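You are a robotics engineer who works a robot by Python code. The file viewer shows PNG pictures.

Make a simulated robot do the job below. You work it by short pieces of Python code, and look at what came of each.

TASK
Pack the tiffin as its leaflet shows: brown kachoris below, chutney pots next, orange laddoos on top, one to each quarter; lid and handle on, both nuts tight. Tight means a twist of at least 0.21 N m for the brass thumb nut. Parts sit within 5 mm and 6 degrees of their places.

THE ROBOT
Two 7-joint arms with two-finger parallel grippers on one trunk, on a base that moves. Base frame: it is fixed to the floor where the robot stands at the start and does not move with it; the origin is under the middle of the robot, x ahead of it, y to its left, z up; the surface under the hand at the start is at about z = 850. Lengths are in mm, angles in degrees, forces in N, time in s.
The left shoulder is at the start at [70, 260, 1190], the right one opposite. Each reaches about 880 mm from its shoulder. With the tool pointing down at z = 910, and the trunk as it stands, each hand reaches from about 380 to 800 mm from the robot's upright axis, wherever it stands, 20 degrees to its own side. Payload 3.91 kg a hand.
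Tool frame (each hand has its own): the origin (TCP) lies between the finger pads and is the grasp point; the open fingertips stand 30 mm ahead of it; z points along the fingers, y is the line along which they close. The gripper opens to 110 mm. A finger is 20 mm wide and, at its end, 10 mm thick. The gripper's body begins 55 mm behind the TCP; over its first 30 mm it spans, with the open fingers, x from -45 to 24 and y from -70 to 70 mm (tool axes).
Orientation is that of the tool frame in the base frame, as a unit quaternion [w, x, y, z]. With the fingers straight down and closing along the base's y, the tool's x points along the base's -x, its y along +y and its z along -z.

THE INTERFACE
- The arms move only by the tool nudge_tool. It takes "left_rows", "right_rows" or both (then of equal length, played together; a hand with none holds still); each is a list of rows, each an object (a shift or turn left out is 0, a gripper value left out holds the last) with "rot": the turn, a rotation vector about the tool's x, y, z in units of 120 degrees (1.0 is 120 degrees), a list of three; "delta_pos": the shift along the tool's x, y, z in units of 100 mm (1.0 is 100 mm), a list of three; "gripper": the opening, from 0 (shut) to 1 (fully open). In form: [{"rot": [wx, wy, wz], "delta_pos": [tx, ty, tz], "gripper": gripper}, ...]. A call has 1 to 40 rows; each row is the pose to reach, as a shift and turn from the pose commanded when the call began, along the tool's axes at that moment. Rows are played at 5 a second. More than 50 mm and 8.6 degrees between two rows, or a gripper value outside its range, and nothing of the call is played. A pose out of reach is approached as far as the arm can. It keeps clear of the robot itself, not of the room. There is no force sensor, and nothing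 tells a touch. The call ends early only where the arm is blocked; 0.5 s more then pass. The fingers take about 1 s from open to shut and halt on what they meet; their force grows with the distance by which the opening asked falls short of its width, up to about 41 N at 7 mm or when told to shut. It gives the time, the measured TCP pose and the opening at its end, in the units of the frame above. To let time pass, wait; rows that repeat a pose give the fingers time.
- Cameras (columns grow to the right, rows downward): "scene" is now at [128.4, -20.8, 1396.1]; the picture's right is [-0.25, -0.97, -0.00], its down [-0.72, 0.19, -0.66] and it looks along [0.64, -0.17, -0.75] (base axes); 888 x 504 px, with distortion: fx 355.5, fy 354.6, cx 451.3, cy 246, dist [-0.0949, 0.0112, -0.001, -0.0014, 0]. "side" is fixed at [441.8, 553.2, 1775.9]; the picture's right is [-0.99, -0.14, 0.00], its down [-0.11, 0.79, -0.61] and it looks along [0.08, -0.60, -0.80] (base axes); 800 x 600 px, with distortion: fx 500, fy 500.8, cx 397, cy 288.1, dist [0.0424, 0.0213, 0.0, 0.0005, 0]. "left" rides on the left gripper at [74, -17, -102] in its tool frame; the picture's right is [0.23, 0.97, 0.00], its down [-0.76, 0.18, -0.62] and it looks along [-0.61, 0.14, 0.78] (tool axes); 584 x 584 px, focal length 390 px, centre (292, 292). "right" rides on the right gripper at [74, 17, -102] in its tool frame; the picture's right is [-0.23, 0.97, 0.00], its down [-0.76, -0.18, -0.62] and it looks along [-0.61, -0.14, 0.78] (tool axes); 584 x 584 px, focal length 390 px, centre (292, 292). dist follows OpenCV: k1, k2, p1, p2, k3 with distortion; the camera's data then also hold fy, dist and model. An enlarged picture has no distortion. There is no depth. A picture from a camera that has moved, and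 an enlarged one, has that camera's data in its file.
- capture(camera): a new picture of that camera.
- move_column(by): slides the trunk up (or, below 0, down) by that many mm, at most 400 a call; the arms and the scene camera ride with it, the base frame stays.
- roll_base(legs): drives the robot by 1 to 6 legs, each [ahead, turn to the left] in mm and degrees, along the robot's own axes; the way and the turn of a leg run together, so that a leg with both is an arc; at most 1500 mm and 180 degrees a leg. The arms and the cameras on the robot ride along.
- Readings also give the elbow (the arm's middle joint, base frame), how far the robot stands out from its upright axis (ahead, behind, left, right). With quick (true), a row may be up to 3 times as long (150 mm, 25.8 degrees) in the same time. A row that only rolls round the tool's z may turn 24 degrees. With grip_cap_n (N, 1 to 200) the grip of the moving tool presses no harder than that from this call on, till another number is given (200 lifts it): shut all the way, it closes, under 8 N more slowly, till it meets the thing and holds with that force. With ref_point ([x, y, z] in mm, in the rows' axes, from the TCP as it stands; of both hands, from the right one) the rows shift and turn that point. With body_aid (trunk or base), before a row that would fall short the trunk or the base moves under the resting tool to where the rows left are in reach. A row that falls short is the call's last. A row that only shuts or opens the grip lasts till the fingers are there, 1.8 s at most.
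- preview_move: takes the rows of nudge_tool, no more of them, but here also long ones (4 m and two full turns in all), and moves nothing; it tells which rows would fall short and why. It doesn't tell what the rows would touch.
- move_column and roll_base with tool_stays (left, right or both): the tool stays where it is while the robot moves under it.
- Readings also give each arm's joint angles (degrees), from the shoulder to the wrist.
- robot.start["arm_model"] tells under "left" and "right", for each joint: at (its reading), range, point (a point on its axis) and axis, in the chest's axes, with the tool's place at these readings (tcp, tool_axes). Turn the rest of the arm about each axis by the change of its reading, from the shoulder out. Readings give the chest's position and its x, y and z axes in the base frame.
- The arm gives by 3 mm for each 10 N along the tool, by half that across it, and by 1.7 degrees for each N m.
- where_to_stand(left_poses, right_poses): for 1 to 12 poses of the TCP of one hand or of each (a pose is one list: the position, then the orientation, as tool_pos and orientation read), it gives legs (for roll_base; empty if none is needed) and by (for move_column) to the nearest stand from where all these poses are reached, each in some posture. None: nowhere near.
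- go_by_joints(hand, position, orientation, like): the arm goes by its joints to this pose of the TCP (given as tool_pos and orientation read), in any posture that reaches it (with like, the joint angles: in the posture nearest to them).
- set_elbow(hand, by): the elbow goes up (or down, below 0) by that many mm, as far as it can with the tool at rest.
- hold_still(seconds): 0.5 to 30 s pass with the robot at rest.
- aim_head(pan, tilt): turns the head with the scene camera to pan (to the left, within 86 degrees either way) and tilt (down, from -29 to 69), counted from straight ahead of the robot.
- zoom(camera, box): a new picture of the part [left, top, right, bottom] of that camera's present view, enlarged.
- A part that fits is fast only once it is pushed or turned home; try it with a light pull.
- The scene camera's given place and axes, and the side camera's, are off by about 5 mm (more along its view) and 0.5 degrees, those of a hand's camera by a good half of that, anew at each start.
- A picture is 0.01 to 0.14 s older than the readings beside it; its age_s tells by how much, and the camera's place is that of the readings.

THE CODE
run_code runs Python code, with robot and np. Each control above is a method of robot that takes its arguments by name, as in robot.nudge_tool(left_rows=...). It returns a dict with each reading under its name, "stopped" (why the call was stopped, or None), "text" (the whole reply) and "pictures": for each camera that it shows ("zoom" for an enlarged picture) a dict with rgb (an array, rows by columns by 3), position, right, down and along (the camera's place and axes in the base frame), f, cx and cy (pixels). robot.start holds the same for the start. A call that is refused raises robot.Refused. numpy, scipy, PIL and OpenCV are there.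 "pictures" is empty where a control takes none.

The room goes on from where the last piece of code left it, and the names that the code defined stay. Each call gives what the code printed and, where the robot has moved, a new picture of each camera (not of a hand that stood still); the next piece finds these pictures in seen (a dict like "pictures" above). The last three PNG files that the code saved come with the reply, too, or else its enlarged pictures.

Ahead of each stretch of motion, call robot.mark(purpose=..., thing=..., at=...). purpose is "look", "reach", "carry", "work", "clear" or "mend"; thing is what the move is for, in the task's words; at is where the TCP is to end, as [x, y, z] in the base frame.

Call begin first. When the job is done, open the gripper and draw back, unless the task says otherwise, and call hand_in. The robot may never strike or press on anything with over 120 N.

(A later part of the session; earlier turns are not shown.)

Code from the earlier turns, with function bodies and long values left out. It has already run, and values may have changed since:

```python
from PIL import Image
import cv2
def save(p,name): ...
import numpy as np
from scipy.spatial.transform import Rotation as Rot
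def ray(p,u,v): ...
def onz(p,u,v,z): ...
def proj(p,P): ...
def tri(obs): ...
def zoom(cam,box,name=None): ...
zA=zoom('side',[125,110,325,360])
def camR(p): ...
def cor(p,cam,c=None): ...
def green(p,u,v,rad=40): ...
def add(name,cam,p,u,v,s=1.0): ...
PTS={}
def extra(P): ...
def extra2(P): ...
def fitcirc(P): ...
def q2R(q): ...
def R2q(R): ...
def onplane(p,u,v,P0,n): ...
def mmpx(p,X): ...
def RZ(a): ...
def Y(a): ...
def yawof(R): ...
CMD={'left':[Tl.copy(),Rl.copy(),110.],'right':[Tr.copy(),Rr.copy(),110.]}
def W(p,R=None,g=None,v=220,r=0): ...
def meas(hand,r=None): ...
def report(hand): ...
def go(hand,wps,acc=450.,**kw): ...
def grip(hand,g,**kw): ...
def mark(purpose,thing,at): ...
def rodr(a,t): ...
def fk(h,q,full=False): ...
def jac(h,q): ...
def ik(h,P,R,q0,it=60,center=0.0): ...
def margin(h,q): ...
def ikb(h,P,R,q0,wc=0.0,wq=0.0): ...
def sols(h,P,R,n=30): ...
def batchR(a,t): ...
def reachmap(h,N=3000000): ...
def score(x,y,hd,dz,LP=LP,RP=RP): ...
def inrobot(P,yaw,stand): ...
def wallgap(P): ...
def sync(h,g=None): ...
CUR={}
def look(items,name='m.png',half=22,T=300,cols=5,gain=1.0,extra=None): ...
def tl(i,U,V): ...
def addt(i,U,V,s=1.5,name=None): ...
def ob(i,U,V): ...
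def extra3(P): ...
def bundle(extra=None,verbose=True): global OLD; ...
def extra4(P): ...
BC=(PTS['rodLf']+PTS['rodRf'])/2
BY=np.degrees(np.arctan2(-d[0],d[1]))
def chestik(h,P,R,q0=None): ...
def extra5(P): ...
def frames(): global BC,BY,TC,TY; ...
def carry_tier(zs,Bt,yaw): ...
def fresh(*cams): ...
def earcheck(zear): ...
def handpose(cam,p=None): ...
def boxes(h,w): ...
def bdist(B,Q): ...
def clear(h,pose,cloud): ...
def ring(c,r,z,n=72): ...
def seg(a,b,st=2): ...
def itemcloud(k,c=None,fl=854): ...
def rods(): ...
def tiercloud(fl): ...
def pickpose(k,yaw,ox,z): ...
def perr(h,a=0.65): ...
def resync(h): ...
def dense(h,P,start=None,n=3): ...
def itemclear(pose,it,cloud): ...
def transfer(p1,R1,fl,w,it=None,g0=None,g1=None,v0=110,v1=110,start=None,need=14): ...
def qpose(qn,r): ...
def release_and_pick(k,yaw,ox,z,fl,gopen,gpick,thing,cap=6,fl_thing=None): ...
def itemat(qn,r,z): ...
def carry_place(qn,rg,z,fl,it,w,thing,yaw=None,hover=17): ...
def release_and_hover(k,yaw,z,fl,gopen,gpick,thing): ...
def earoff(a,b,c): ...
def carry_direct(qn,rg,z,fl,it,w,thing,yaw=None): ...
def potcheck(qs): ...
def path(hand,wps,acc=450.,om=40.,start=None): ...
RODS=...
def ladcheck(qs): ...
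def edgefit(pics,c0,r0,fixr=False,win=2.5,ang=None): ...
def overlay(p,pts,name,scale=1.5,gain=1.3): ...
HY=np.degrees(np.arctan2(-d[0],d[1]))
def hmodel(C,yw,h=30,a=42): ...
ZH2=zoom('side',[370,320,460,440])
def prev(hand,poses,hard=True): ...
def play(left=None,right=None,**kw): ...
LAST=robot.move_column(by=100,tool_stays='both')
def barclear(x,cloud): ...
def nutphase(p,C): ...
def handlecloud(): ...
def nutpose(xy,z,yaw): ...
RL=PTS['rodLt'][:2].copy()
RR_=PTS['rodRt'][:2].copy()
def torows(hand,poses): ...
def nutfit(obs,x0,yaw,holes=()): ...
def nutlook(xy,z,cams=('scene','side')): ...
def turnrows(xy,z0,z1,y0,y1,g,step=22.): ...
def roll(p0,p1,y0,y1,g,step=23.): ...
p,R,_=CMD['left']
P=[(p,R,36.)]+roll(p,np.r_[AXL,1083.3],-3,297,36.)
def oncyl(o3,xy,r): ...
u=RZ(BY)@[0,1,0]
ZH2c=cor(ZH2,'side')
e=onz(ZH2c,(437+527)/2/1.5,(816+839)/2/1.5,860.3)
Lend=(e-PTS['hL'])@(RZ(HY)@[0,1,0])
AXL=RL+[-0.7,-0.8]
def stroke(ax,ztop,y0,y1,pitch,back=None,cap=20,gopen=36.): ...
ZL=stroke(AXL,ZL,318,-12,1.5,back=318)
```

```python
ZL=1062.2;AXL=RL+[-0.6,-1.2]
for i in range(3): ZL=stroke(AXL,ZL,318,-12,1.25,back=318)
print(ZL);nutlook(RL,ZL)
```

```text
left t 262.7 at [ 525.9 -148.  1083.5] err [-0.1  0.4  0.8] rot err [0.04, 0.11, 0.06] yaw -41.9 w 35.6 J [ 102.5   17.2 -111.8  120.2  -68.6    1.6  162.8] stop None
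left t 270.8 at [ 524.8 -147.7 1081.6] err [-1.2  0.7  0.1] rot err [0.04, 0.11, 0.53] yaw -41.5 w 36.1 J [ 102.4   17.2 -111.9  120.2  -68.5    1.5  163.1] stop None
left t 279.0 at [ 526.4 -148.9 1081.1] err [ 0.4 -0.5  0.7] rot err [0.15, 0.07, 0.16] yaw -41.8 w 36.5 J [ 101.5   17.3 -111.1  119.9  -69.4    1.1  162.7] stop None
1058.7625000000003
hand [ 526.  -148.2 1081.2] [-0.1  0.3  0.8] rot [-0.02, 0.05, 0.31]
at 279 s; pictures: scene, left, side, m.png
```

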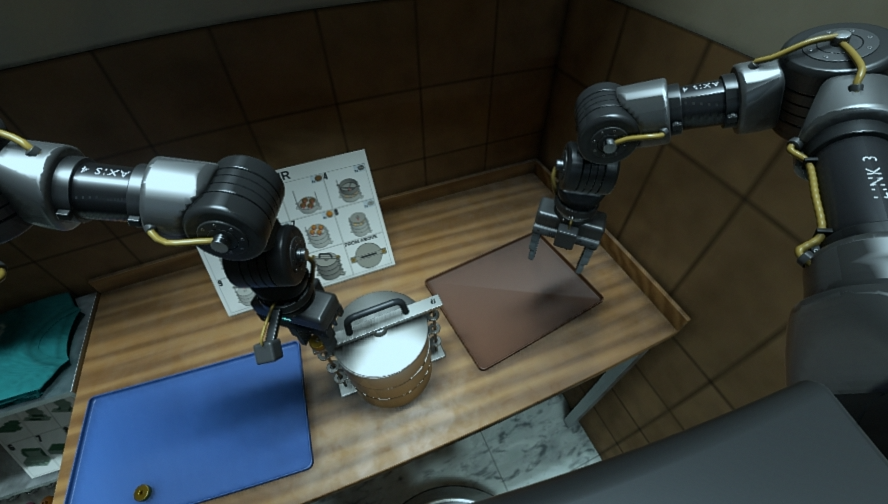

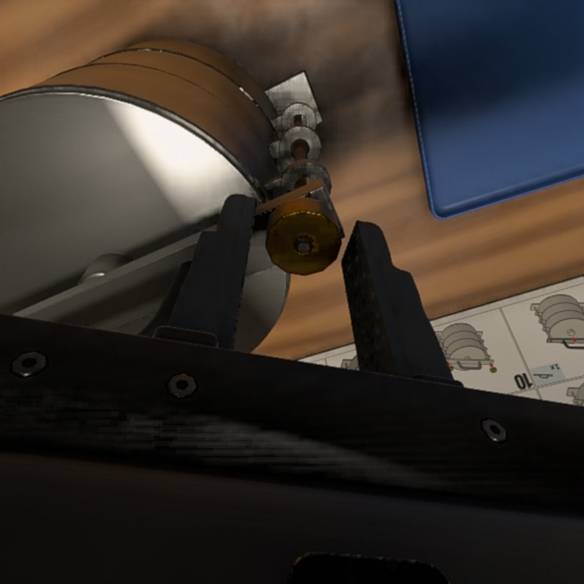

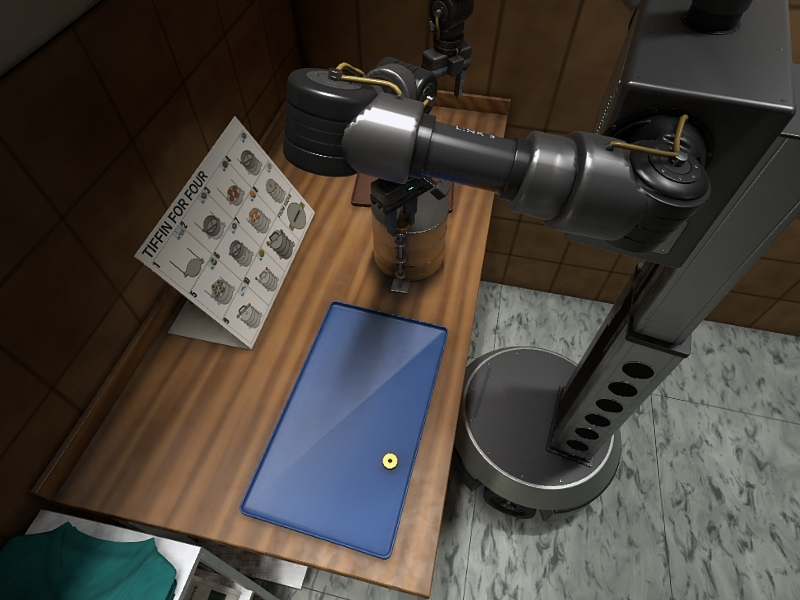

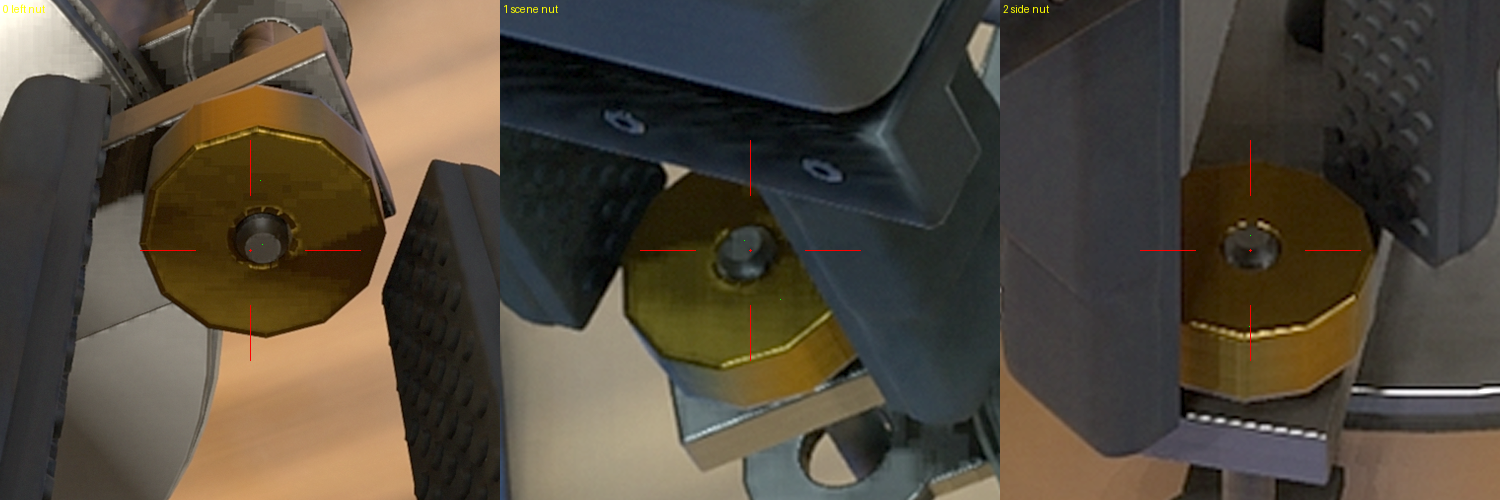

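```python
look([('scene','R',np.r_[RR_,1046.5]),('scene','knob',np.r_[BC[:2],1040]),('scene','Lend',np.r_[RL,1046.5]),('side','Lend',np.r_[RL,1046.5]),('scene','rodLf'),('scene','rodRf')],T=450,half=26,cols=3,gain=1.4,extra=[PTS['rodLt'],PTS['rodRt']])
Zt=zoom('scene',[295,270,465,415],'a.png')
Zq=zoom('left',[0,60,380,400],'b.png')
```

```text
at 279 s; pictures: m.png, a.png, b.png
```

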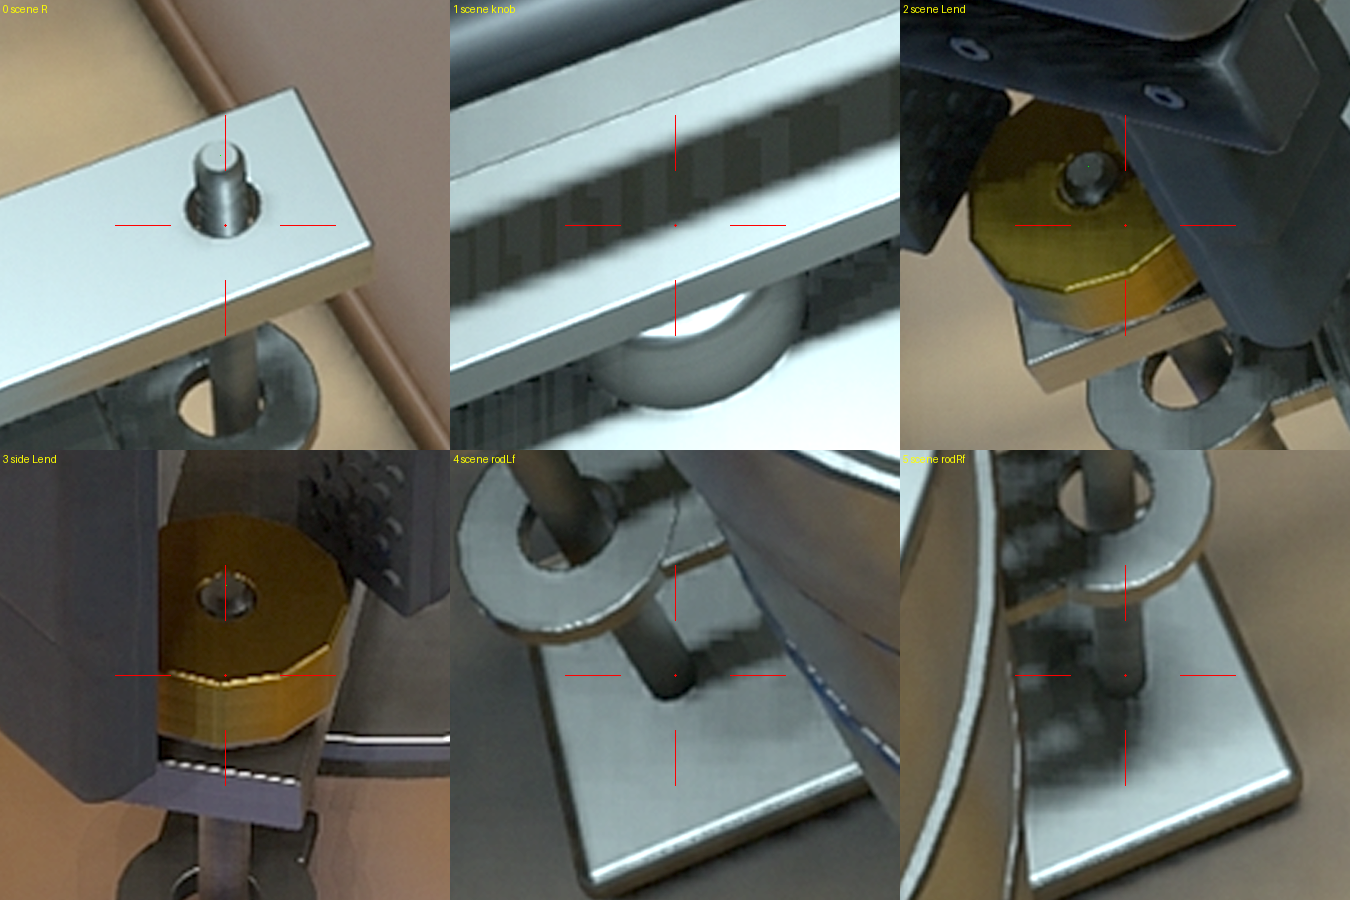

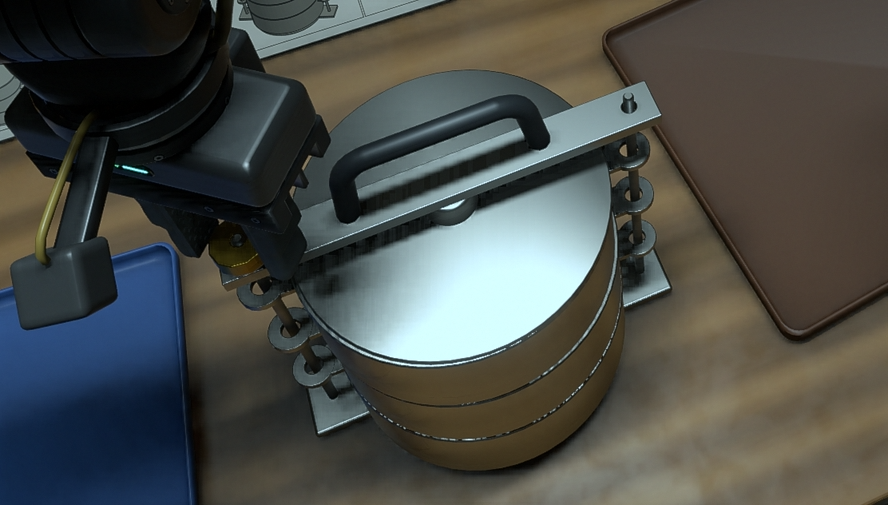

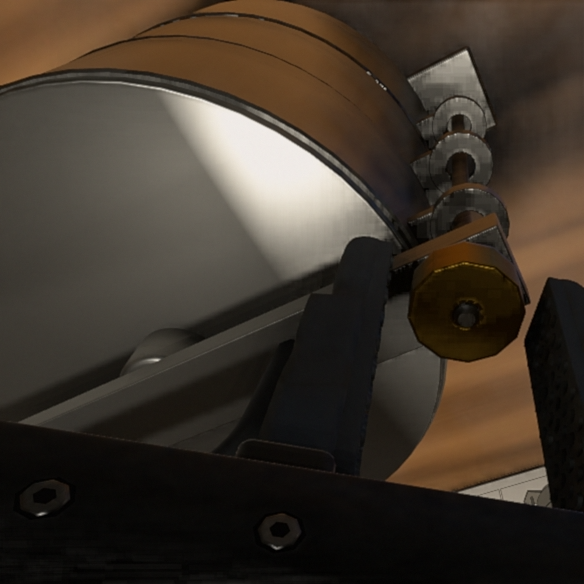

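```python
print('Lcorner top',tri([ob(2,1028,364),ob(3,303,784)]),'bottom',tri([ob(2,1047,392),ob(3,303,828)]))
print('nut hole',tri([ob(2,1090,179),ob(3,226,594)]))
print('nut side bottom',oncyl(ob(3,225,747),RL,13.6),oncyl(ob(2,1090,330),RL,13.8),'top',oncyl(ob(3,225,685),RL,13.6),oncyl(ob(2,1066,291),RL,14))
print('R hole',[ (z,onz(*ob(0,222.5,208),z)[:2]-RR_) for z in (1046.5,1048,1049.5,1051)])
print('R corner',[ (z,RZ(BY).T@(onz(*ob(0,373,243),z)-np.r_[RR_,z])) for z in (1046.5,1048,1049.5,1051)])
X=tri([ob(2,1028,364),ob(3,303,784)])[0];print(RZ(BY).T@(X-np.r_[RL,0]))
Za=zoom('side',[372,195,432,255],'a.png');Zb=zoom('left',[245,165,350,280],'b.png')
```

```text
Lcorner top (array([ 515.8, -133.1, 1044.8]), [0.09, 0.09]) bottom (array([ 515.7, -133.1, 1037.5]), [0.13, 0.13])
nut hole (array([ 526.3, -146.9, 1059.8]), [0.39, 0.39])
nut side bottom [ 524.8 -133.7 1048.8] [ 514.4 -140.9 1048.7] top [ 524.9 -133.7 1059. ] [ 514.  -141.1 1059. ]
R hole [(1046.5, array([ 2.2, -0.7])), (1048, array([ 1.3, -0.4])), (1049.5, array([ 0.4, -0. ])), (1051, array([-0.5,  0.4]))]
R corner [(1046.5, array([ -9.1, -14.8,   0. ])), (1048, array([ -9.9, -14.4,   0. ])), (1049.5, array([-10.8, -14.1,   0. ])), (1051, array([-11.7, -13.7,   0. ]))]
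[ -11.9   13.3 1044.8]
at 279 s; pictures: a.png, b.png
```

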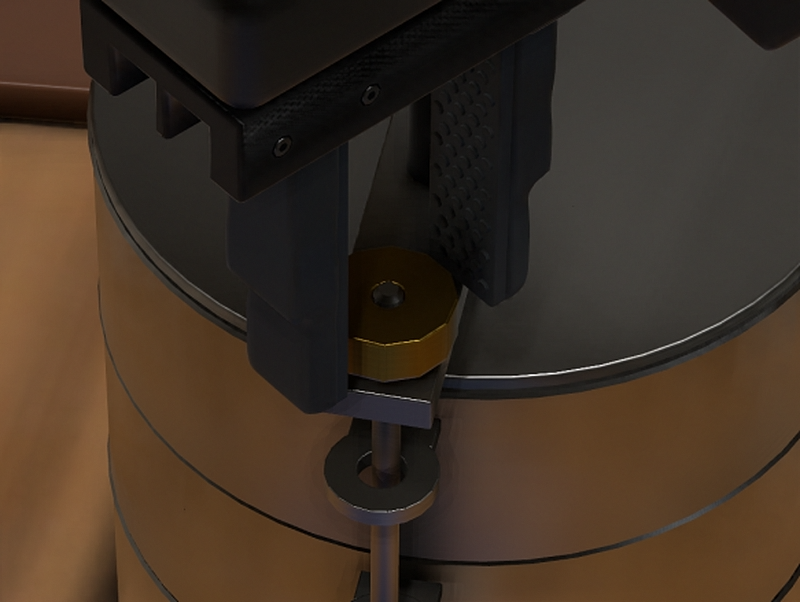

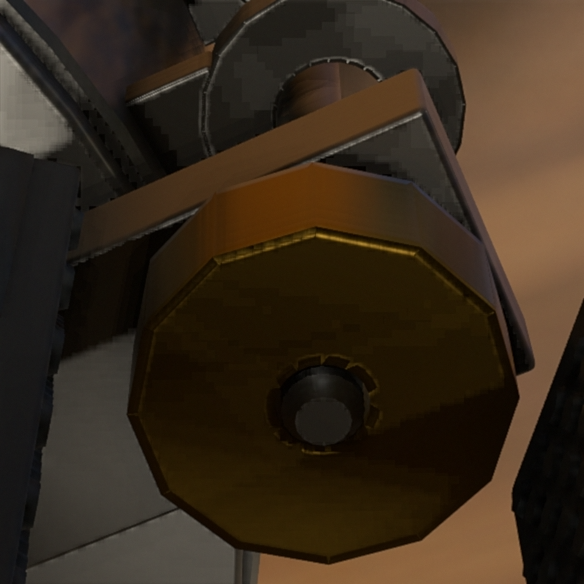

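```python
p,R=handpose('left');za=cor(Za,'side')
for uv in [(492,304),(470,292)]: X=onplane(za,*uv,p-R[:,1]*18,R[:,1]);print('far pad edge',X,R.T@(X-p))
for uv in [(312,413),(275,392)]: X=onplane(za,*uv,p+R[:,1]*27,R[:,1]);print('near tip',X,R.T@(X-p))
def rotmeas(tag=''):
    fresh('left');p,R=handpose('left');pm,Rm=meas('left')
    a=np.degrees(Rot.from_matrix(R@CMD['left'][1].T).as_rotvec());b=np.degrees(Rot.from_matrix(Rm@CMD['left'][1].T).as_rotvec())
    print(tag,'yaw cmd %.1f lag cam %.2f read %.2f'%(yawof(CMD['left'][1]),a[2],b[2]),'w',LAST['left_gripper_width'],'pos',p-CMD['left'][0])
    return zoom('left',[245,185,360,300])
def montage(zs,name='a.png',gain=1.8): Image.fromarray(np.clip(np.hstack([z['rgb'] for z in zs])*gain,0,255).astype(np.uint8)).save(name)
z0=zoom('left',[245,185,360,300])
p0=np.r_[AXL+[0.2,0.5],1081.0]
mark('work','brass thumb nut',p0)
play(left=[(p0,Y(318),36.),(p0,Y(318),0.)],grip_cap_n=20,quiet=True);z1=rotmeas('gripped')
play(left=[(p0,Y(318-a),0.) for a in (2,5,8,10)],quiet=True);z2=rotmeas('turned')
montage([z0,z1,z2])
```

```text
far pad edge [ 506.3 -154.8 1052. ] [ 10.3 -18.   29.2]
far pad edge [ 511.3 -159.2 1050.3] [  3.6 -18.   30.9]
near tip [ 538.1 -122.9 1049.3] [ 7.7 27.  31.8]
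near tip [ 546.6 -130.4 1046.1] [-3.7 27.  35. ]
gripped yaw cmd -42.0 lag cam 0.09 read 0.06 w 26.0 pos [0.9 1.5 0.7]
turned yaw cmd -52.0 lag cam 0.09 read 0.15 w 25.2 pos [-0.9  0.9  2. ]
at 282 s; pictures: scene, left, side, a.png
```

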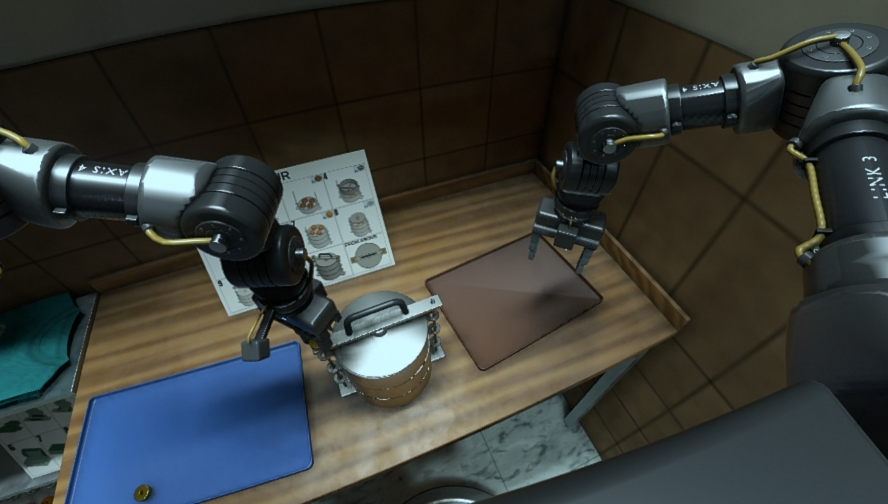

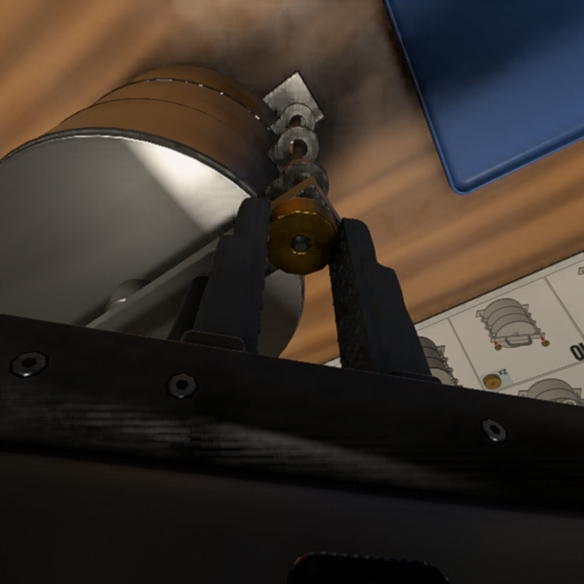

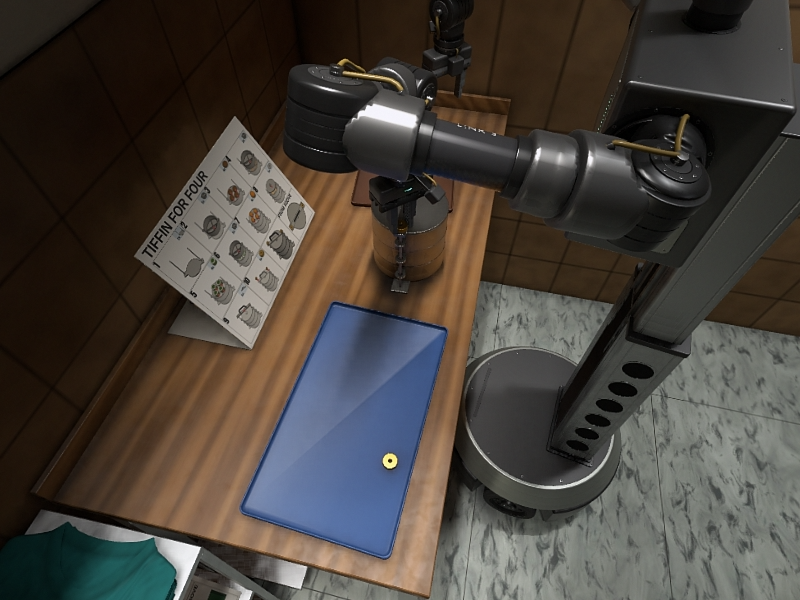

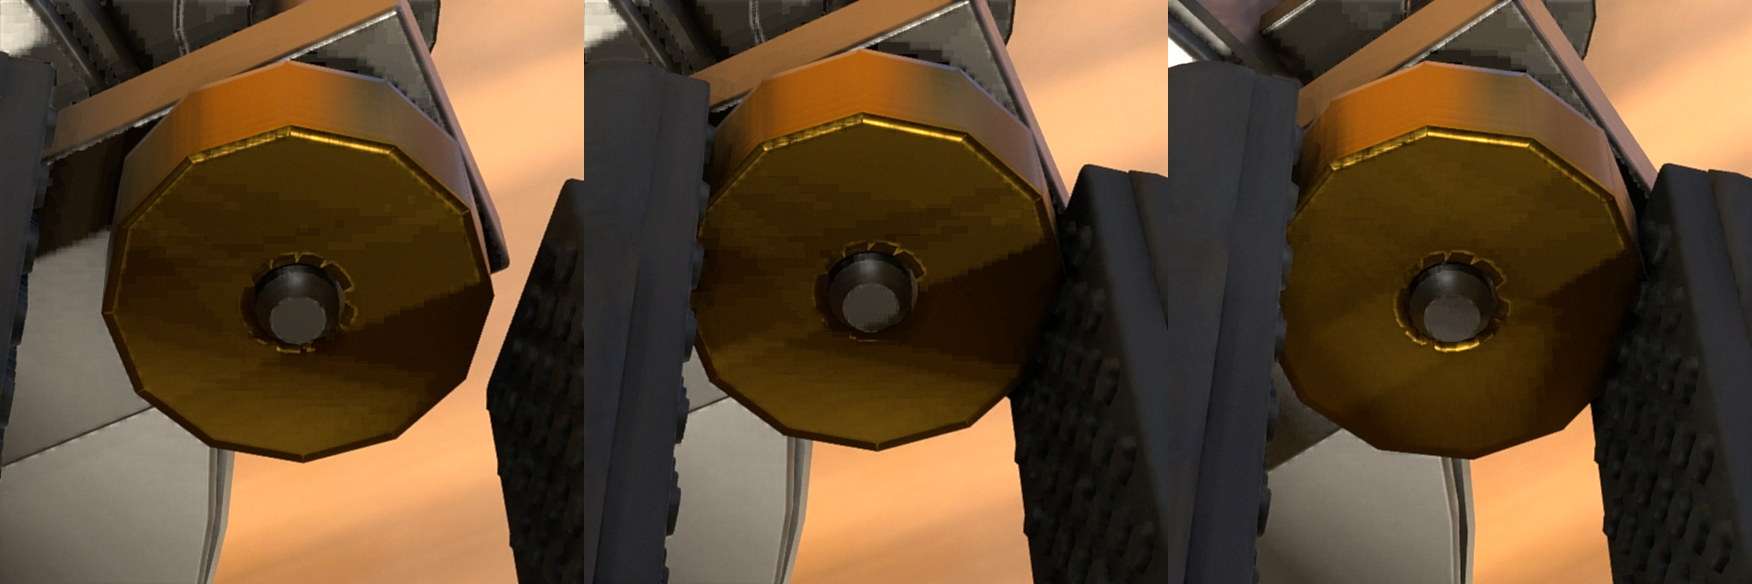

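```python
def nutangle(z,ztop=None):
    # world angle (mod 30) of the nut's corners from the hand camera
    c=cor(z,'left');p,R=handpose('left');return None
def snap(tag):
    z=rotmeas(tag);return dict(z=z,full=CUR['left'],scene=zoom('scene',[295,270,465,415]),cmd=yawof(CMD['left'][1]),J=LAST['left_joint angles'])
sA=snap('A')
play(left=[(p0,Y(308-a),0.) for a in (3,7,10)],quiet=True);sB=snap('B')
play(left=[(p0,Y(298-a),0.) for a in (3,7,10)],quiet=True);sC=snap('C')
montage([sA['z'],sB['z'],sC['z']]);print(sA['J'],sB['J'],sC['J'])
save(sC['scene'],'b.png')
```

```text
A yaw cmd -52.0 lag cam 0.09 read 0.15 w 25.2 pos [-0.9  0.9  2. ]
B yaw cmd -62.0 lag cam 0.37 read 0.15 w 25.2 pos [-0.5  1.6  1.2]
C yaw cmd -72.0 lag cam 0.24 read 0.14 w 25.2 pos [-0.2  1.7 -0.2]
[102.3, 17.2, -112.3, 119.9, -68.2, 1.4, 152.4] [102.4, 17.2, -112.4, 119.9, -68.0, 1.5, 142.5] [102.5, 17.1, -112.6, 119.9, -67.9, 1.5, 132.5]
at 284 s; pictures: scene, left, side, a.png, b.png
```

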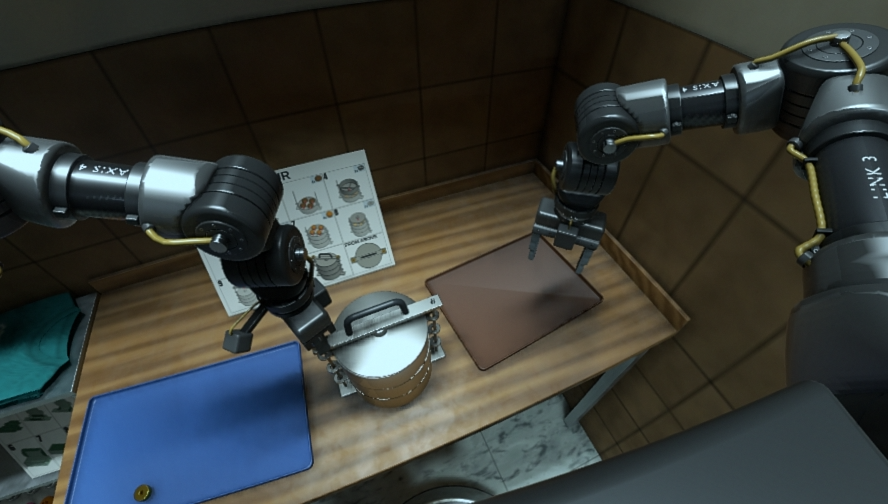

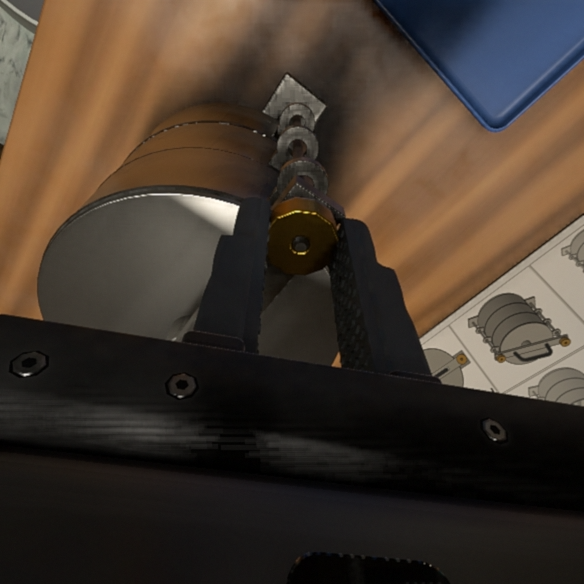

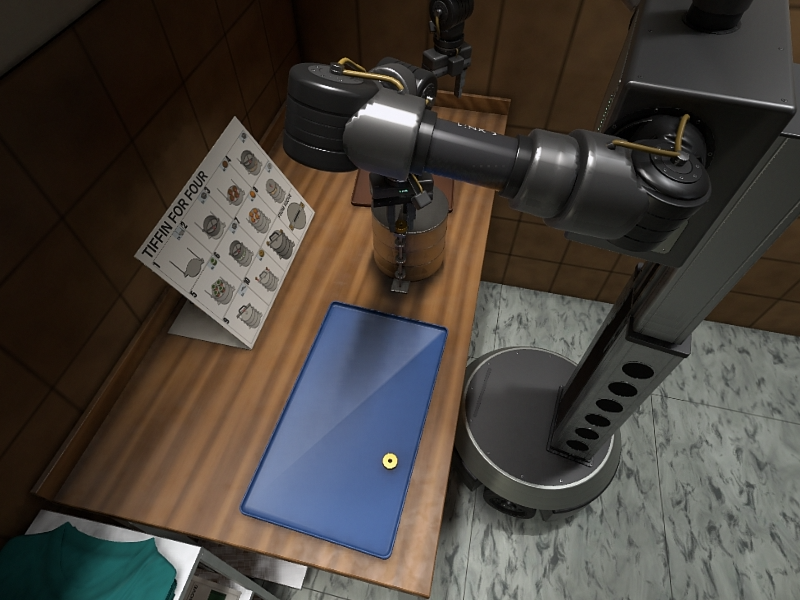

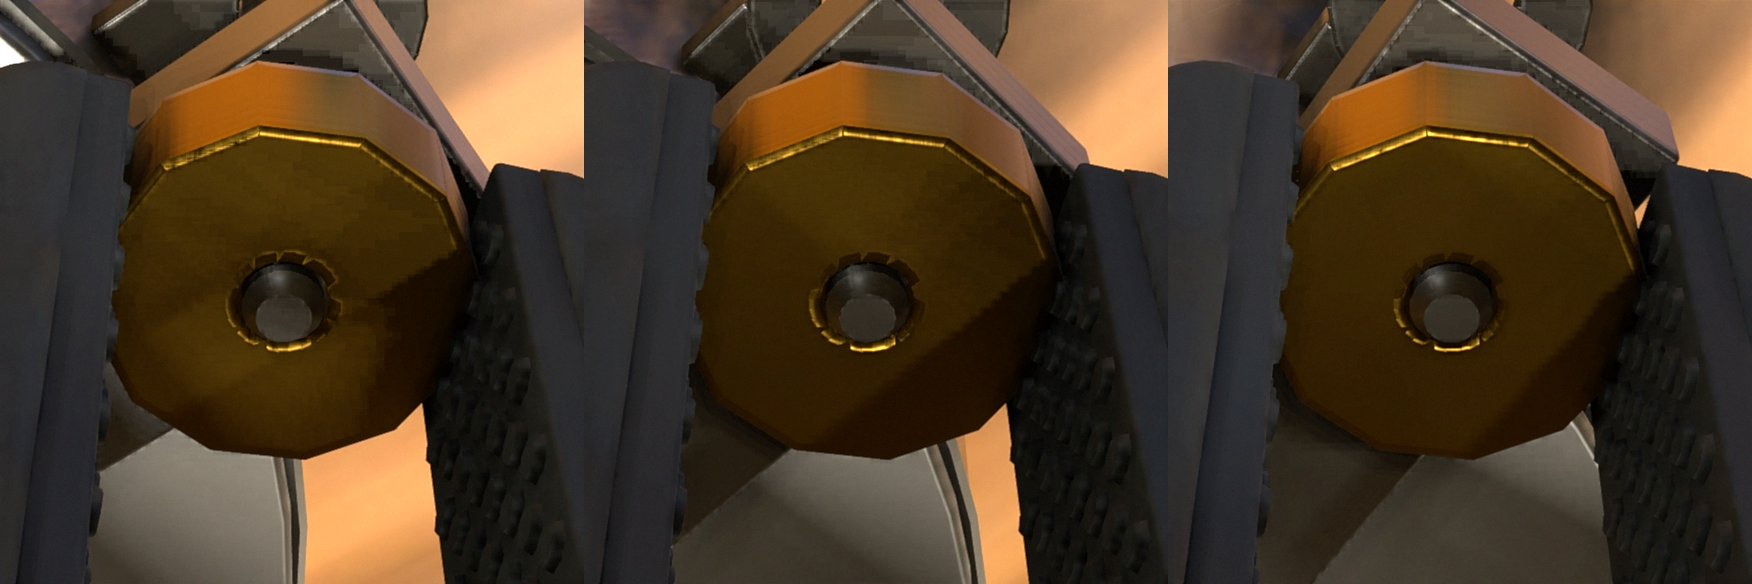

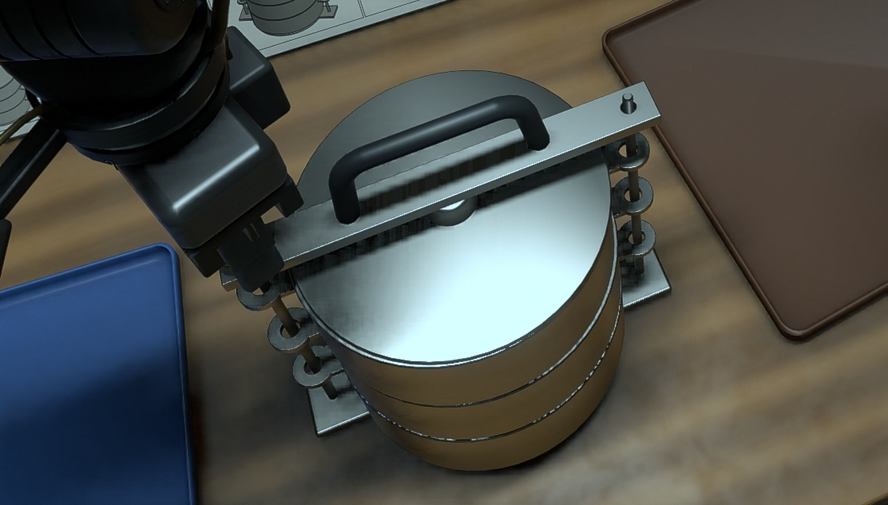

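```python
z=zoom('left',[465,280,584,390]);Image.fromarray(np.clip(z['rgb']*1.3,0,255).astype(np.uint8)).rotate(180+35,resample=Image.BICUBIC,expand=True).resize((1400,1400),Image.BICUBIC).save('a.png')
fresh('scene','side')
look([('scene','R',np.r_[RR_,1046.5]),('side','Lend',np.r_[RL,1046.5]),('scene','Lend',np.r_[RL,1046.5])],T=450,half=26,cols=3,gain=1.4)
```

```text
at 284 s; pictures: a.png, m.png
```

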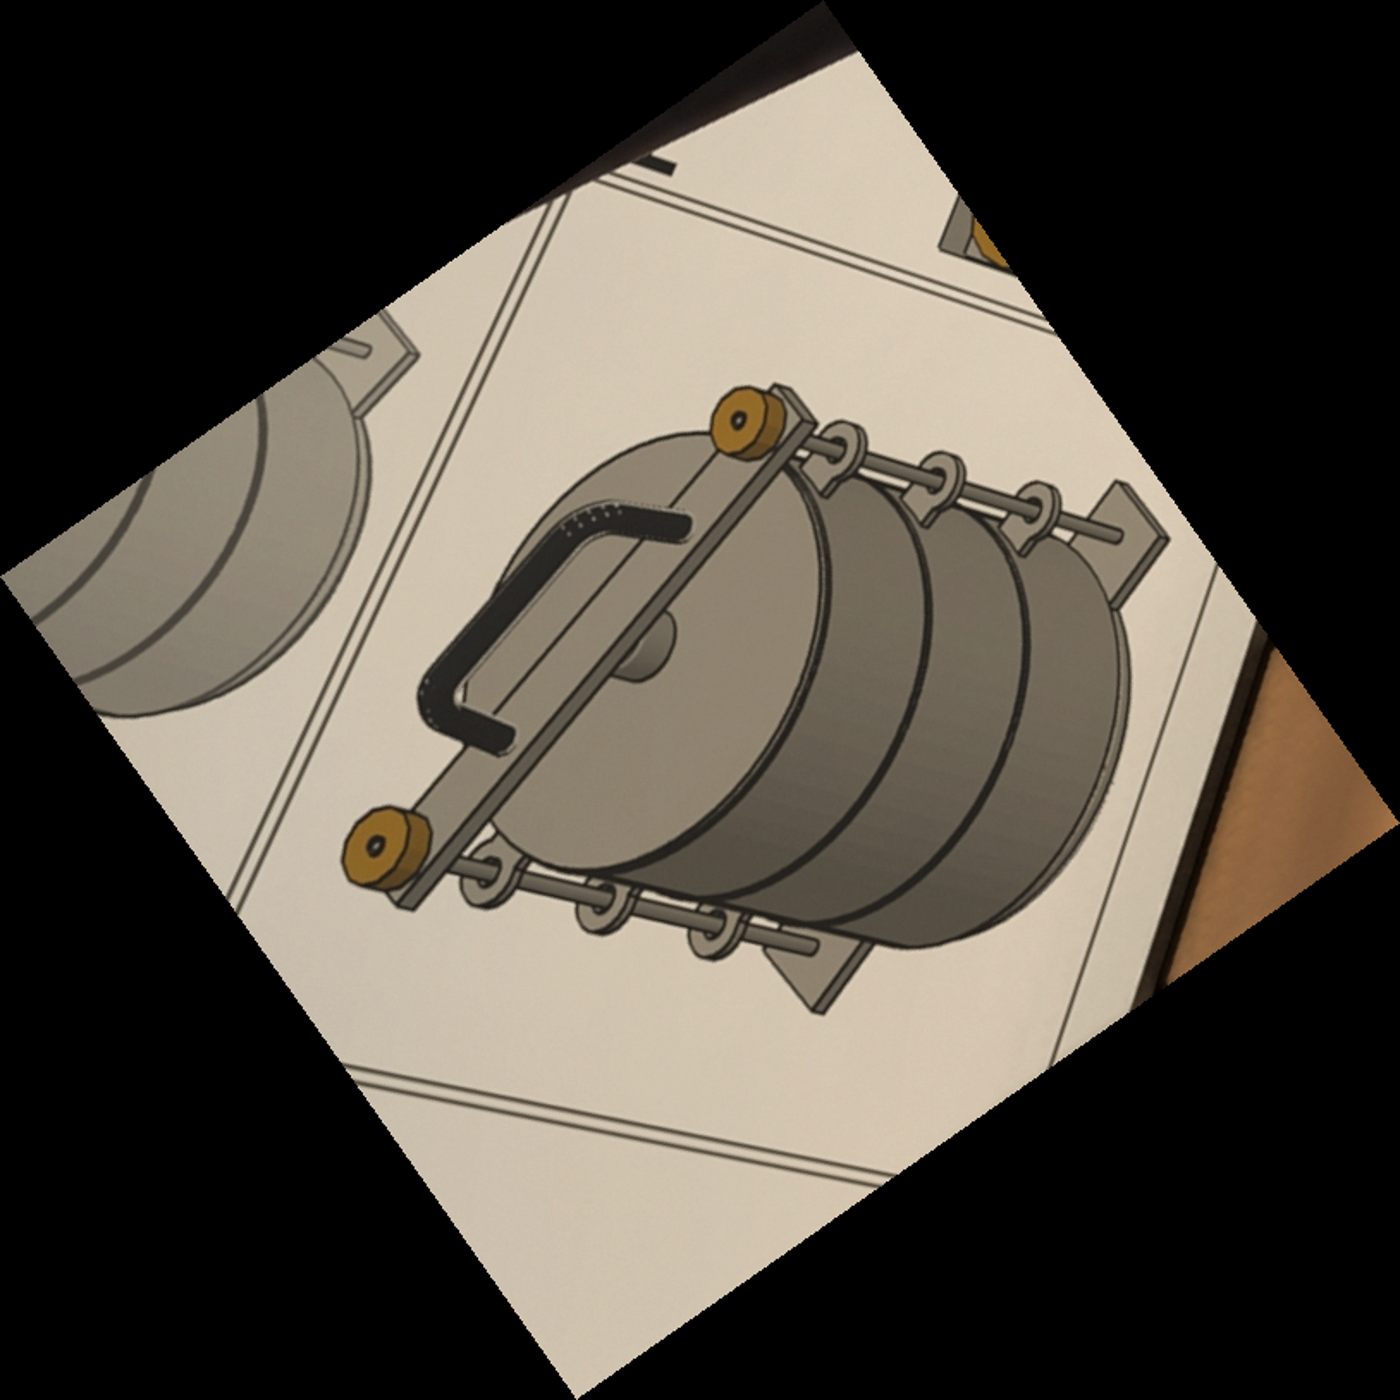

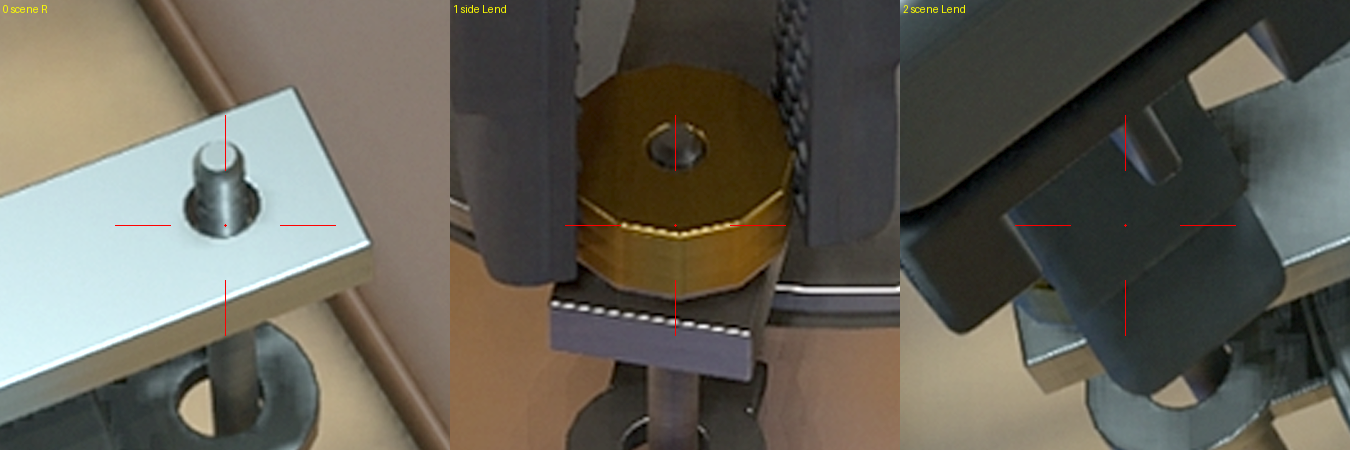

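```python
zAc=cor(zA,'side');s1=cor(CUR['scene'],'scene')
A_=tri([(zAc,421,16),(s1,365.5,148.5)]);B_=tri([(zAc,184,352),(s1,174.5,193)]);C_=tri([(zAc,613,247),(s1,396.5,263)]);D__=tri([(zAc,460,575),(s1,227,314)]);print(A_,B_,C_,D__)
A_,B_,C_,D__=A_[0],B_[0],C_[0],D__[0]
ex=(A_-B_+C_-D__)/2;ey=(D__-B_+C_-A_)/2;Wd=np.linalg.norm(ex);Hd=np.linalg.norm(ey);print(Wd,Hd)
zc=cor(z,'left')
uu,vv=np.meshgrid(np.linspace(.50,.75,1200),np.linspace(.68,.985,int(1200*.305*Hd/(.25*Wd))))
U=proj(zc,(B_+uu[...,None]*ex+vv[...,None]*ey).reshape(-1,3)).astype(np.float32)
im=cv2.remap(z['rgb'],U[:,0].reshape(uu.shape),U[:,1].reshape(uu.shape),cv2.INTER_CUBIC)
Image.fromarray(np.clip(im*1.3,0,255).astype(np.uint8)).save('a.png')
```

```text
(array([ 932.3, -375. , 1111.9]), [0.73, 0.73]) (array([ 965.5,   46.4, 1117.2]), [3.72, 3.72]) (array([ 782.4, -362.3,  850. ]), [2.66, 2.66]) (array([815.4,  61.8, 860.7]), [2.72, 2.72])
424.12051819547827 299.80367638994477
at 284 s; pictures: a.png
```

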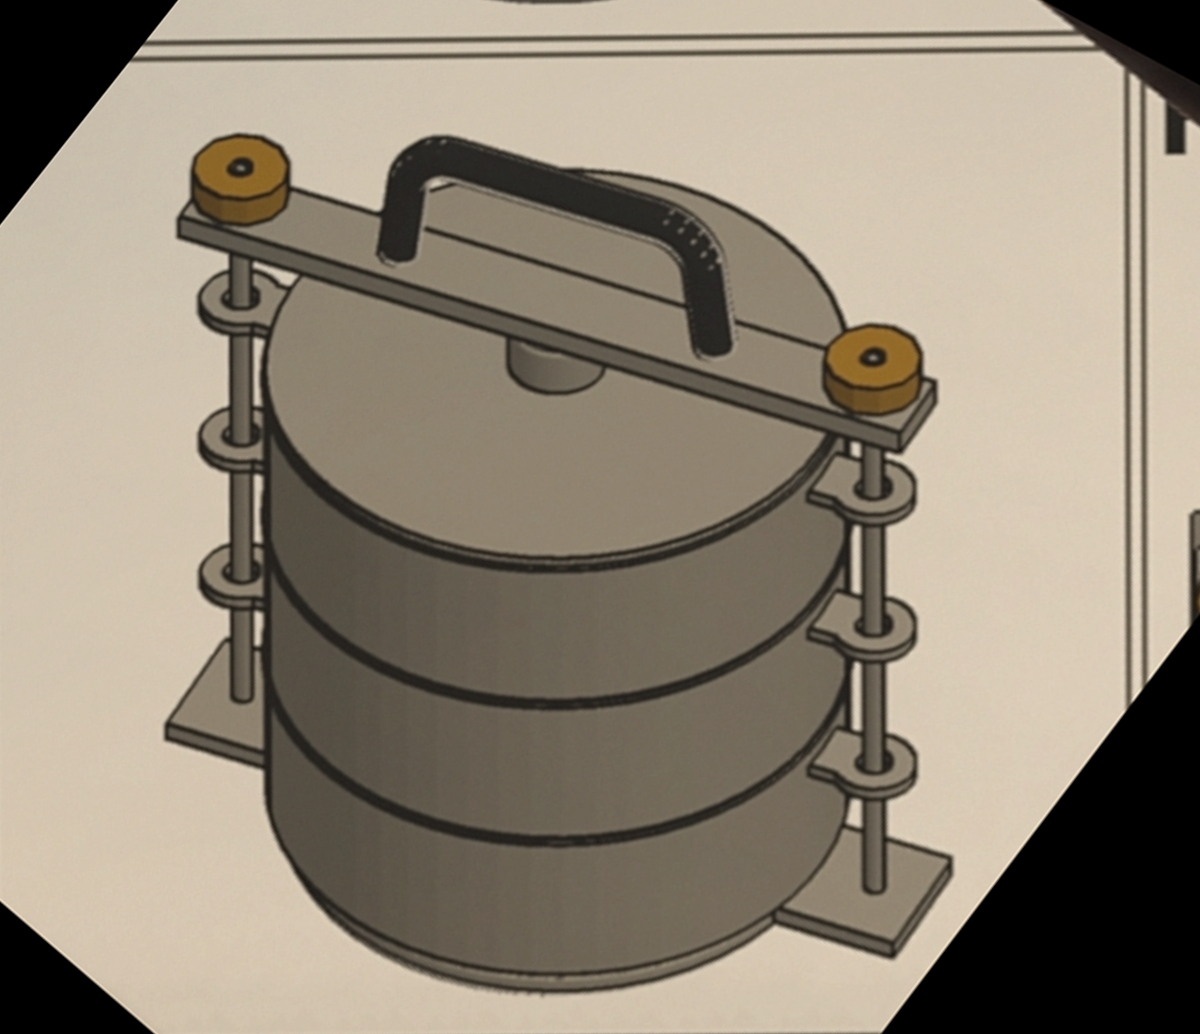

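```python
p0=CMD['left'][0];p1=p0+[0,0,1.2]
P=roll(p0,p0+[0,0,.1],288,318,0.);q=P[-1][0]
P+=[(q,Y(318),36.)]+roll(q,q,318,-12,36.)+[(q,Y(-12),0.)]+roll(q,p1,-12,318,0.)+[(p1,Y(318),36.)]
print(len(P));mark('mend','brass thumb nut',p1)
play(left=P,grip_cap_n=20)
fresh()
look([('scene','R',np.r_[RR_,1046.5]),('side','Lend',np.r_[RL,1046.5]),('scene','Lend',np.r_[RL,1046.5])],T=450,half=26,cols=3,gain=1.4)
```

```text
38
left t 293.0 at [ 525.3 -145.1 1083. ] err [-0.9  2.8  0.8] rot err [0.11, -0.04, 0.27] yaw -41.7 w 36.1 J [ 102.5   17.5 -111.8  120.4  -68.7    1.4  162.9] stop None
at 293 s; pictures: scene, left, side, m.png
```

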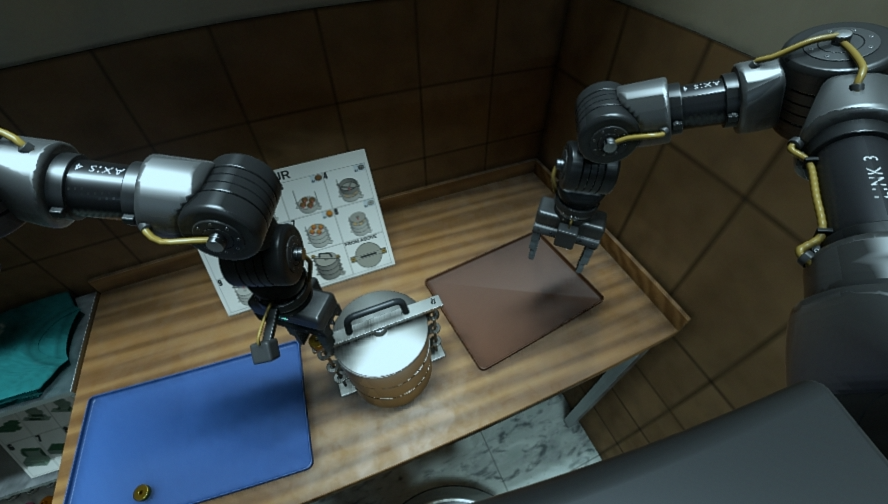

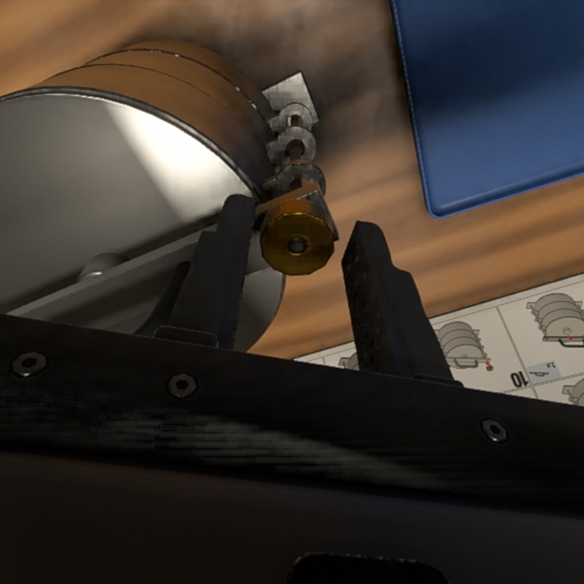

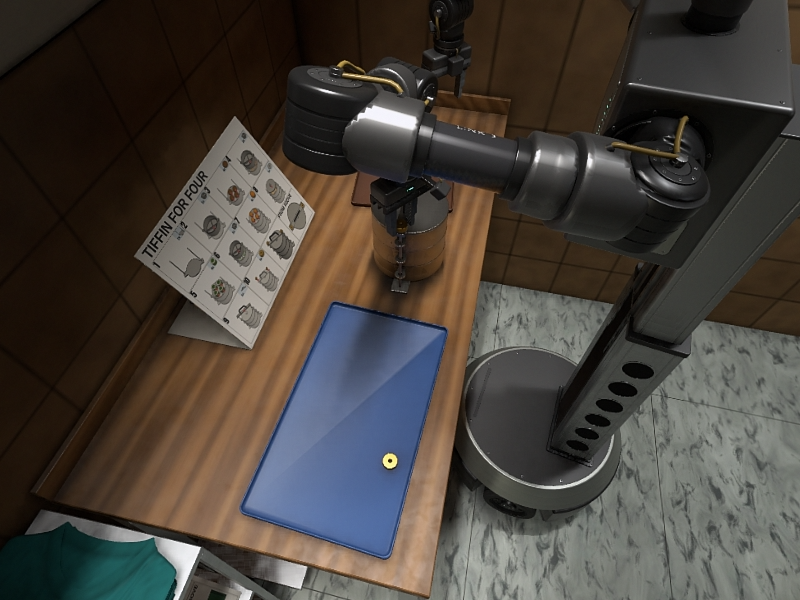

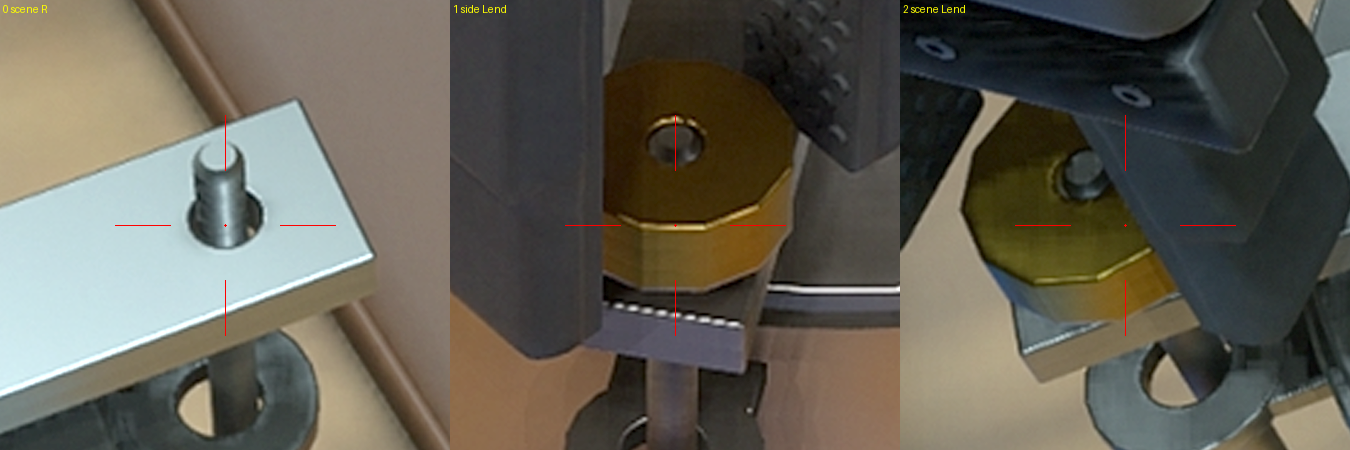

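```python
p,R,_=CMD['left'];N2=PTS['n2'][:2]+[0.9,-1.0]
P2=path('left',[W(np.r_[p[:2],1112],R,36,v=130,r=18),W([545,-50,1105],v=230,r=50),W([525,150,990],v=230,r=60),W(np.r_[N2,920],Y(307.3),44,v=200,r=25),W(np.r_[N2,886.8],v=70)])
CL=np.vstack([RODS,ring(BC,83,1022),handlecloud(),ring(RL,14,1061,24)])
print([round(clear('left',x,CL)) for x in P2])
prev('left',P2)
mark('reach','brass thumb nut',np.r_[N2,886.8])
play(left=P2);print(perr('left',.5))
grip('left',0,grip_cap_n=20)
fresh('left');p,R=handpose('left');print(p)
look([('left','nut',p+R@[0,0,20.8])],T=500,gain=1.3)
```

```text
[3, 19, 18, 47, 87, 113, 140, 175, 212, 245, 275, 304, 324, 329, 331, 331]
every row is in reach
left t 296.7 at [491.1 254.2 888.2] err [-0.4  0.2  1.4] rot err [0.1, 0.21, 0.34] yaw -52.4 w 44.2 J [  75.9   76.5 -124.6  110.1  -44.6  -18.    78.4] stop None
[-0.7 -0.1  1.7]
left t 297.9 at [491.5 254.4 887.9] err [-0.   0.4  1.1] rot err [0.1, 0.21, 0.34] yaw -52.4 w 27.2 J [  75.9   76.4 -124.6  110.   -44.5  -17.9   78.4] stop None
[490.9 253.8 888.5]
at 298 s; pictures: scene, left, side, m.png
```

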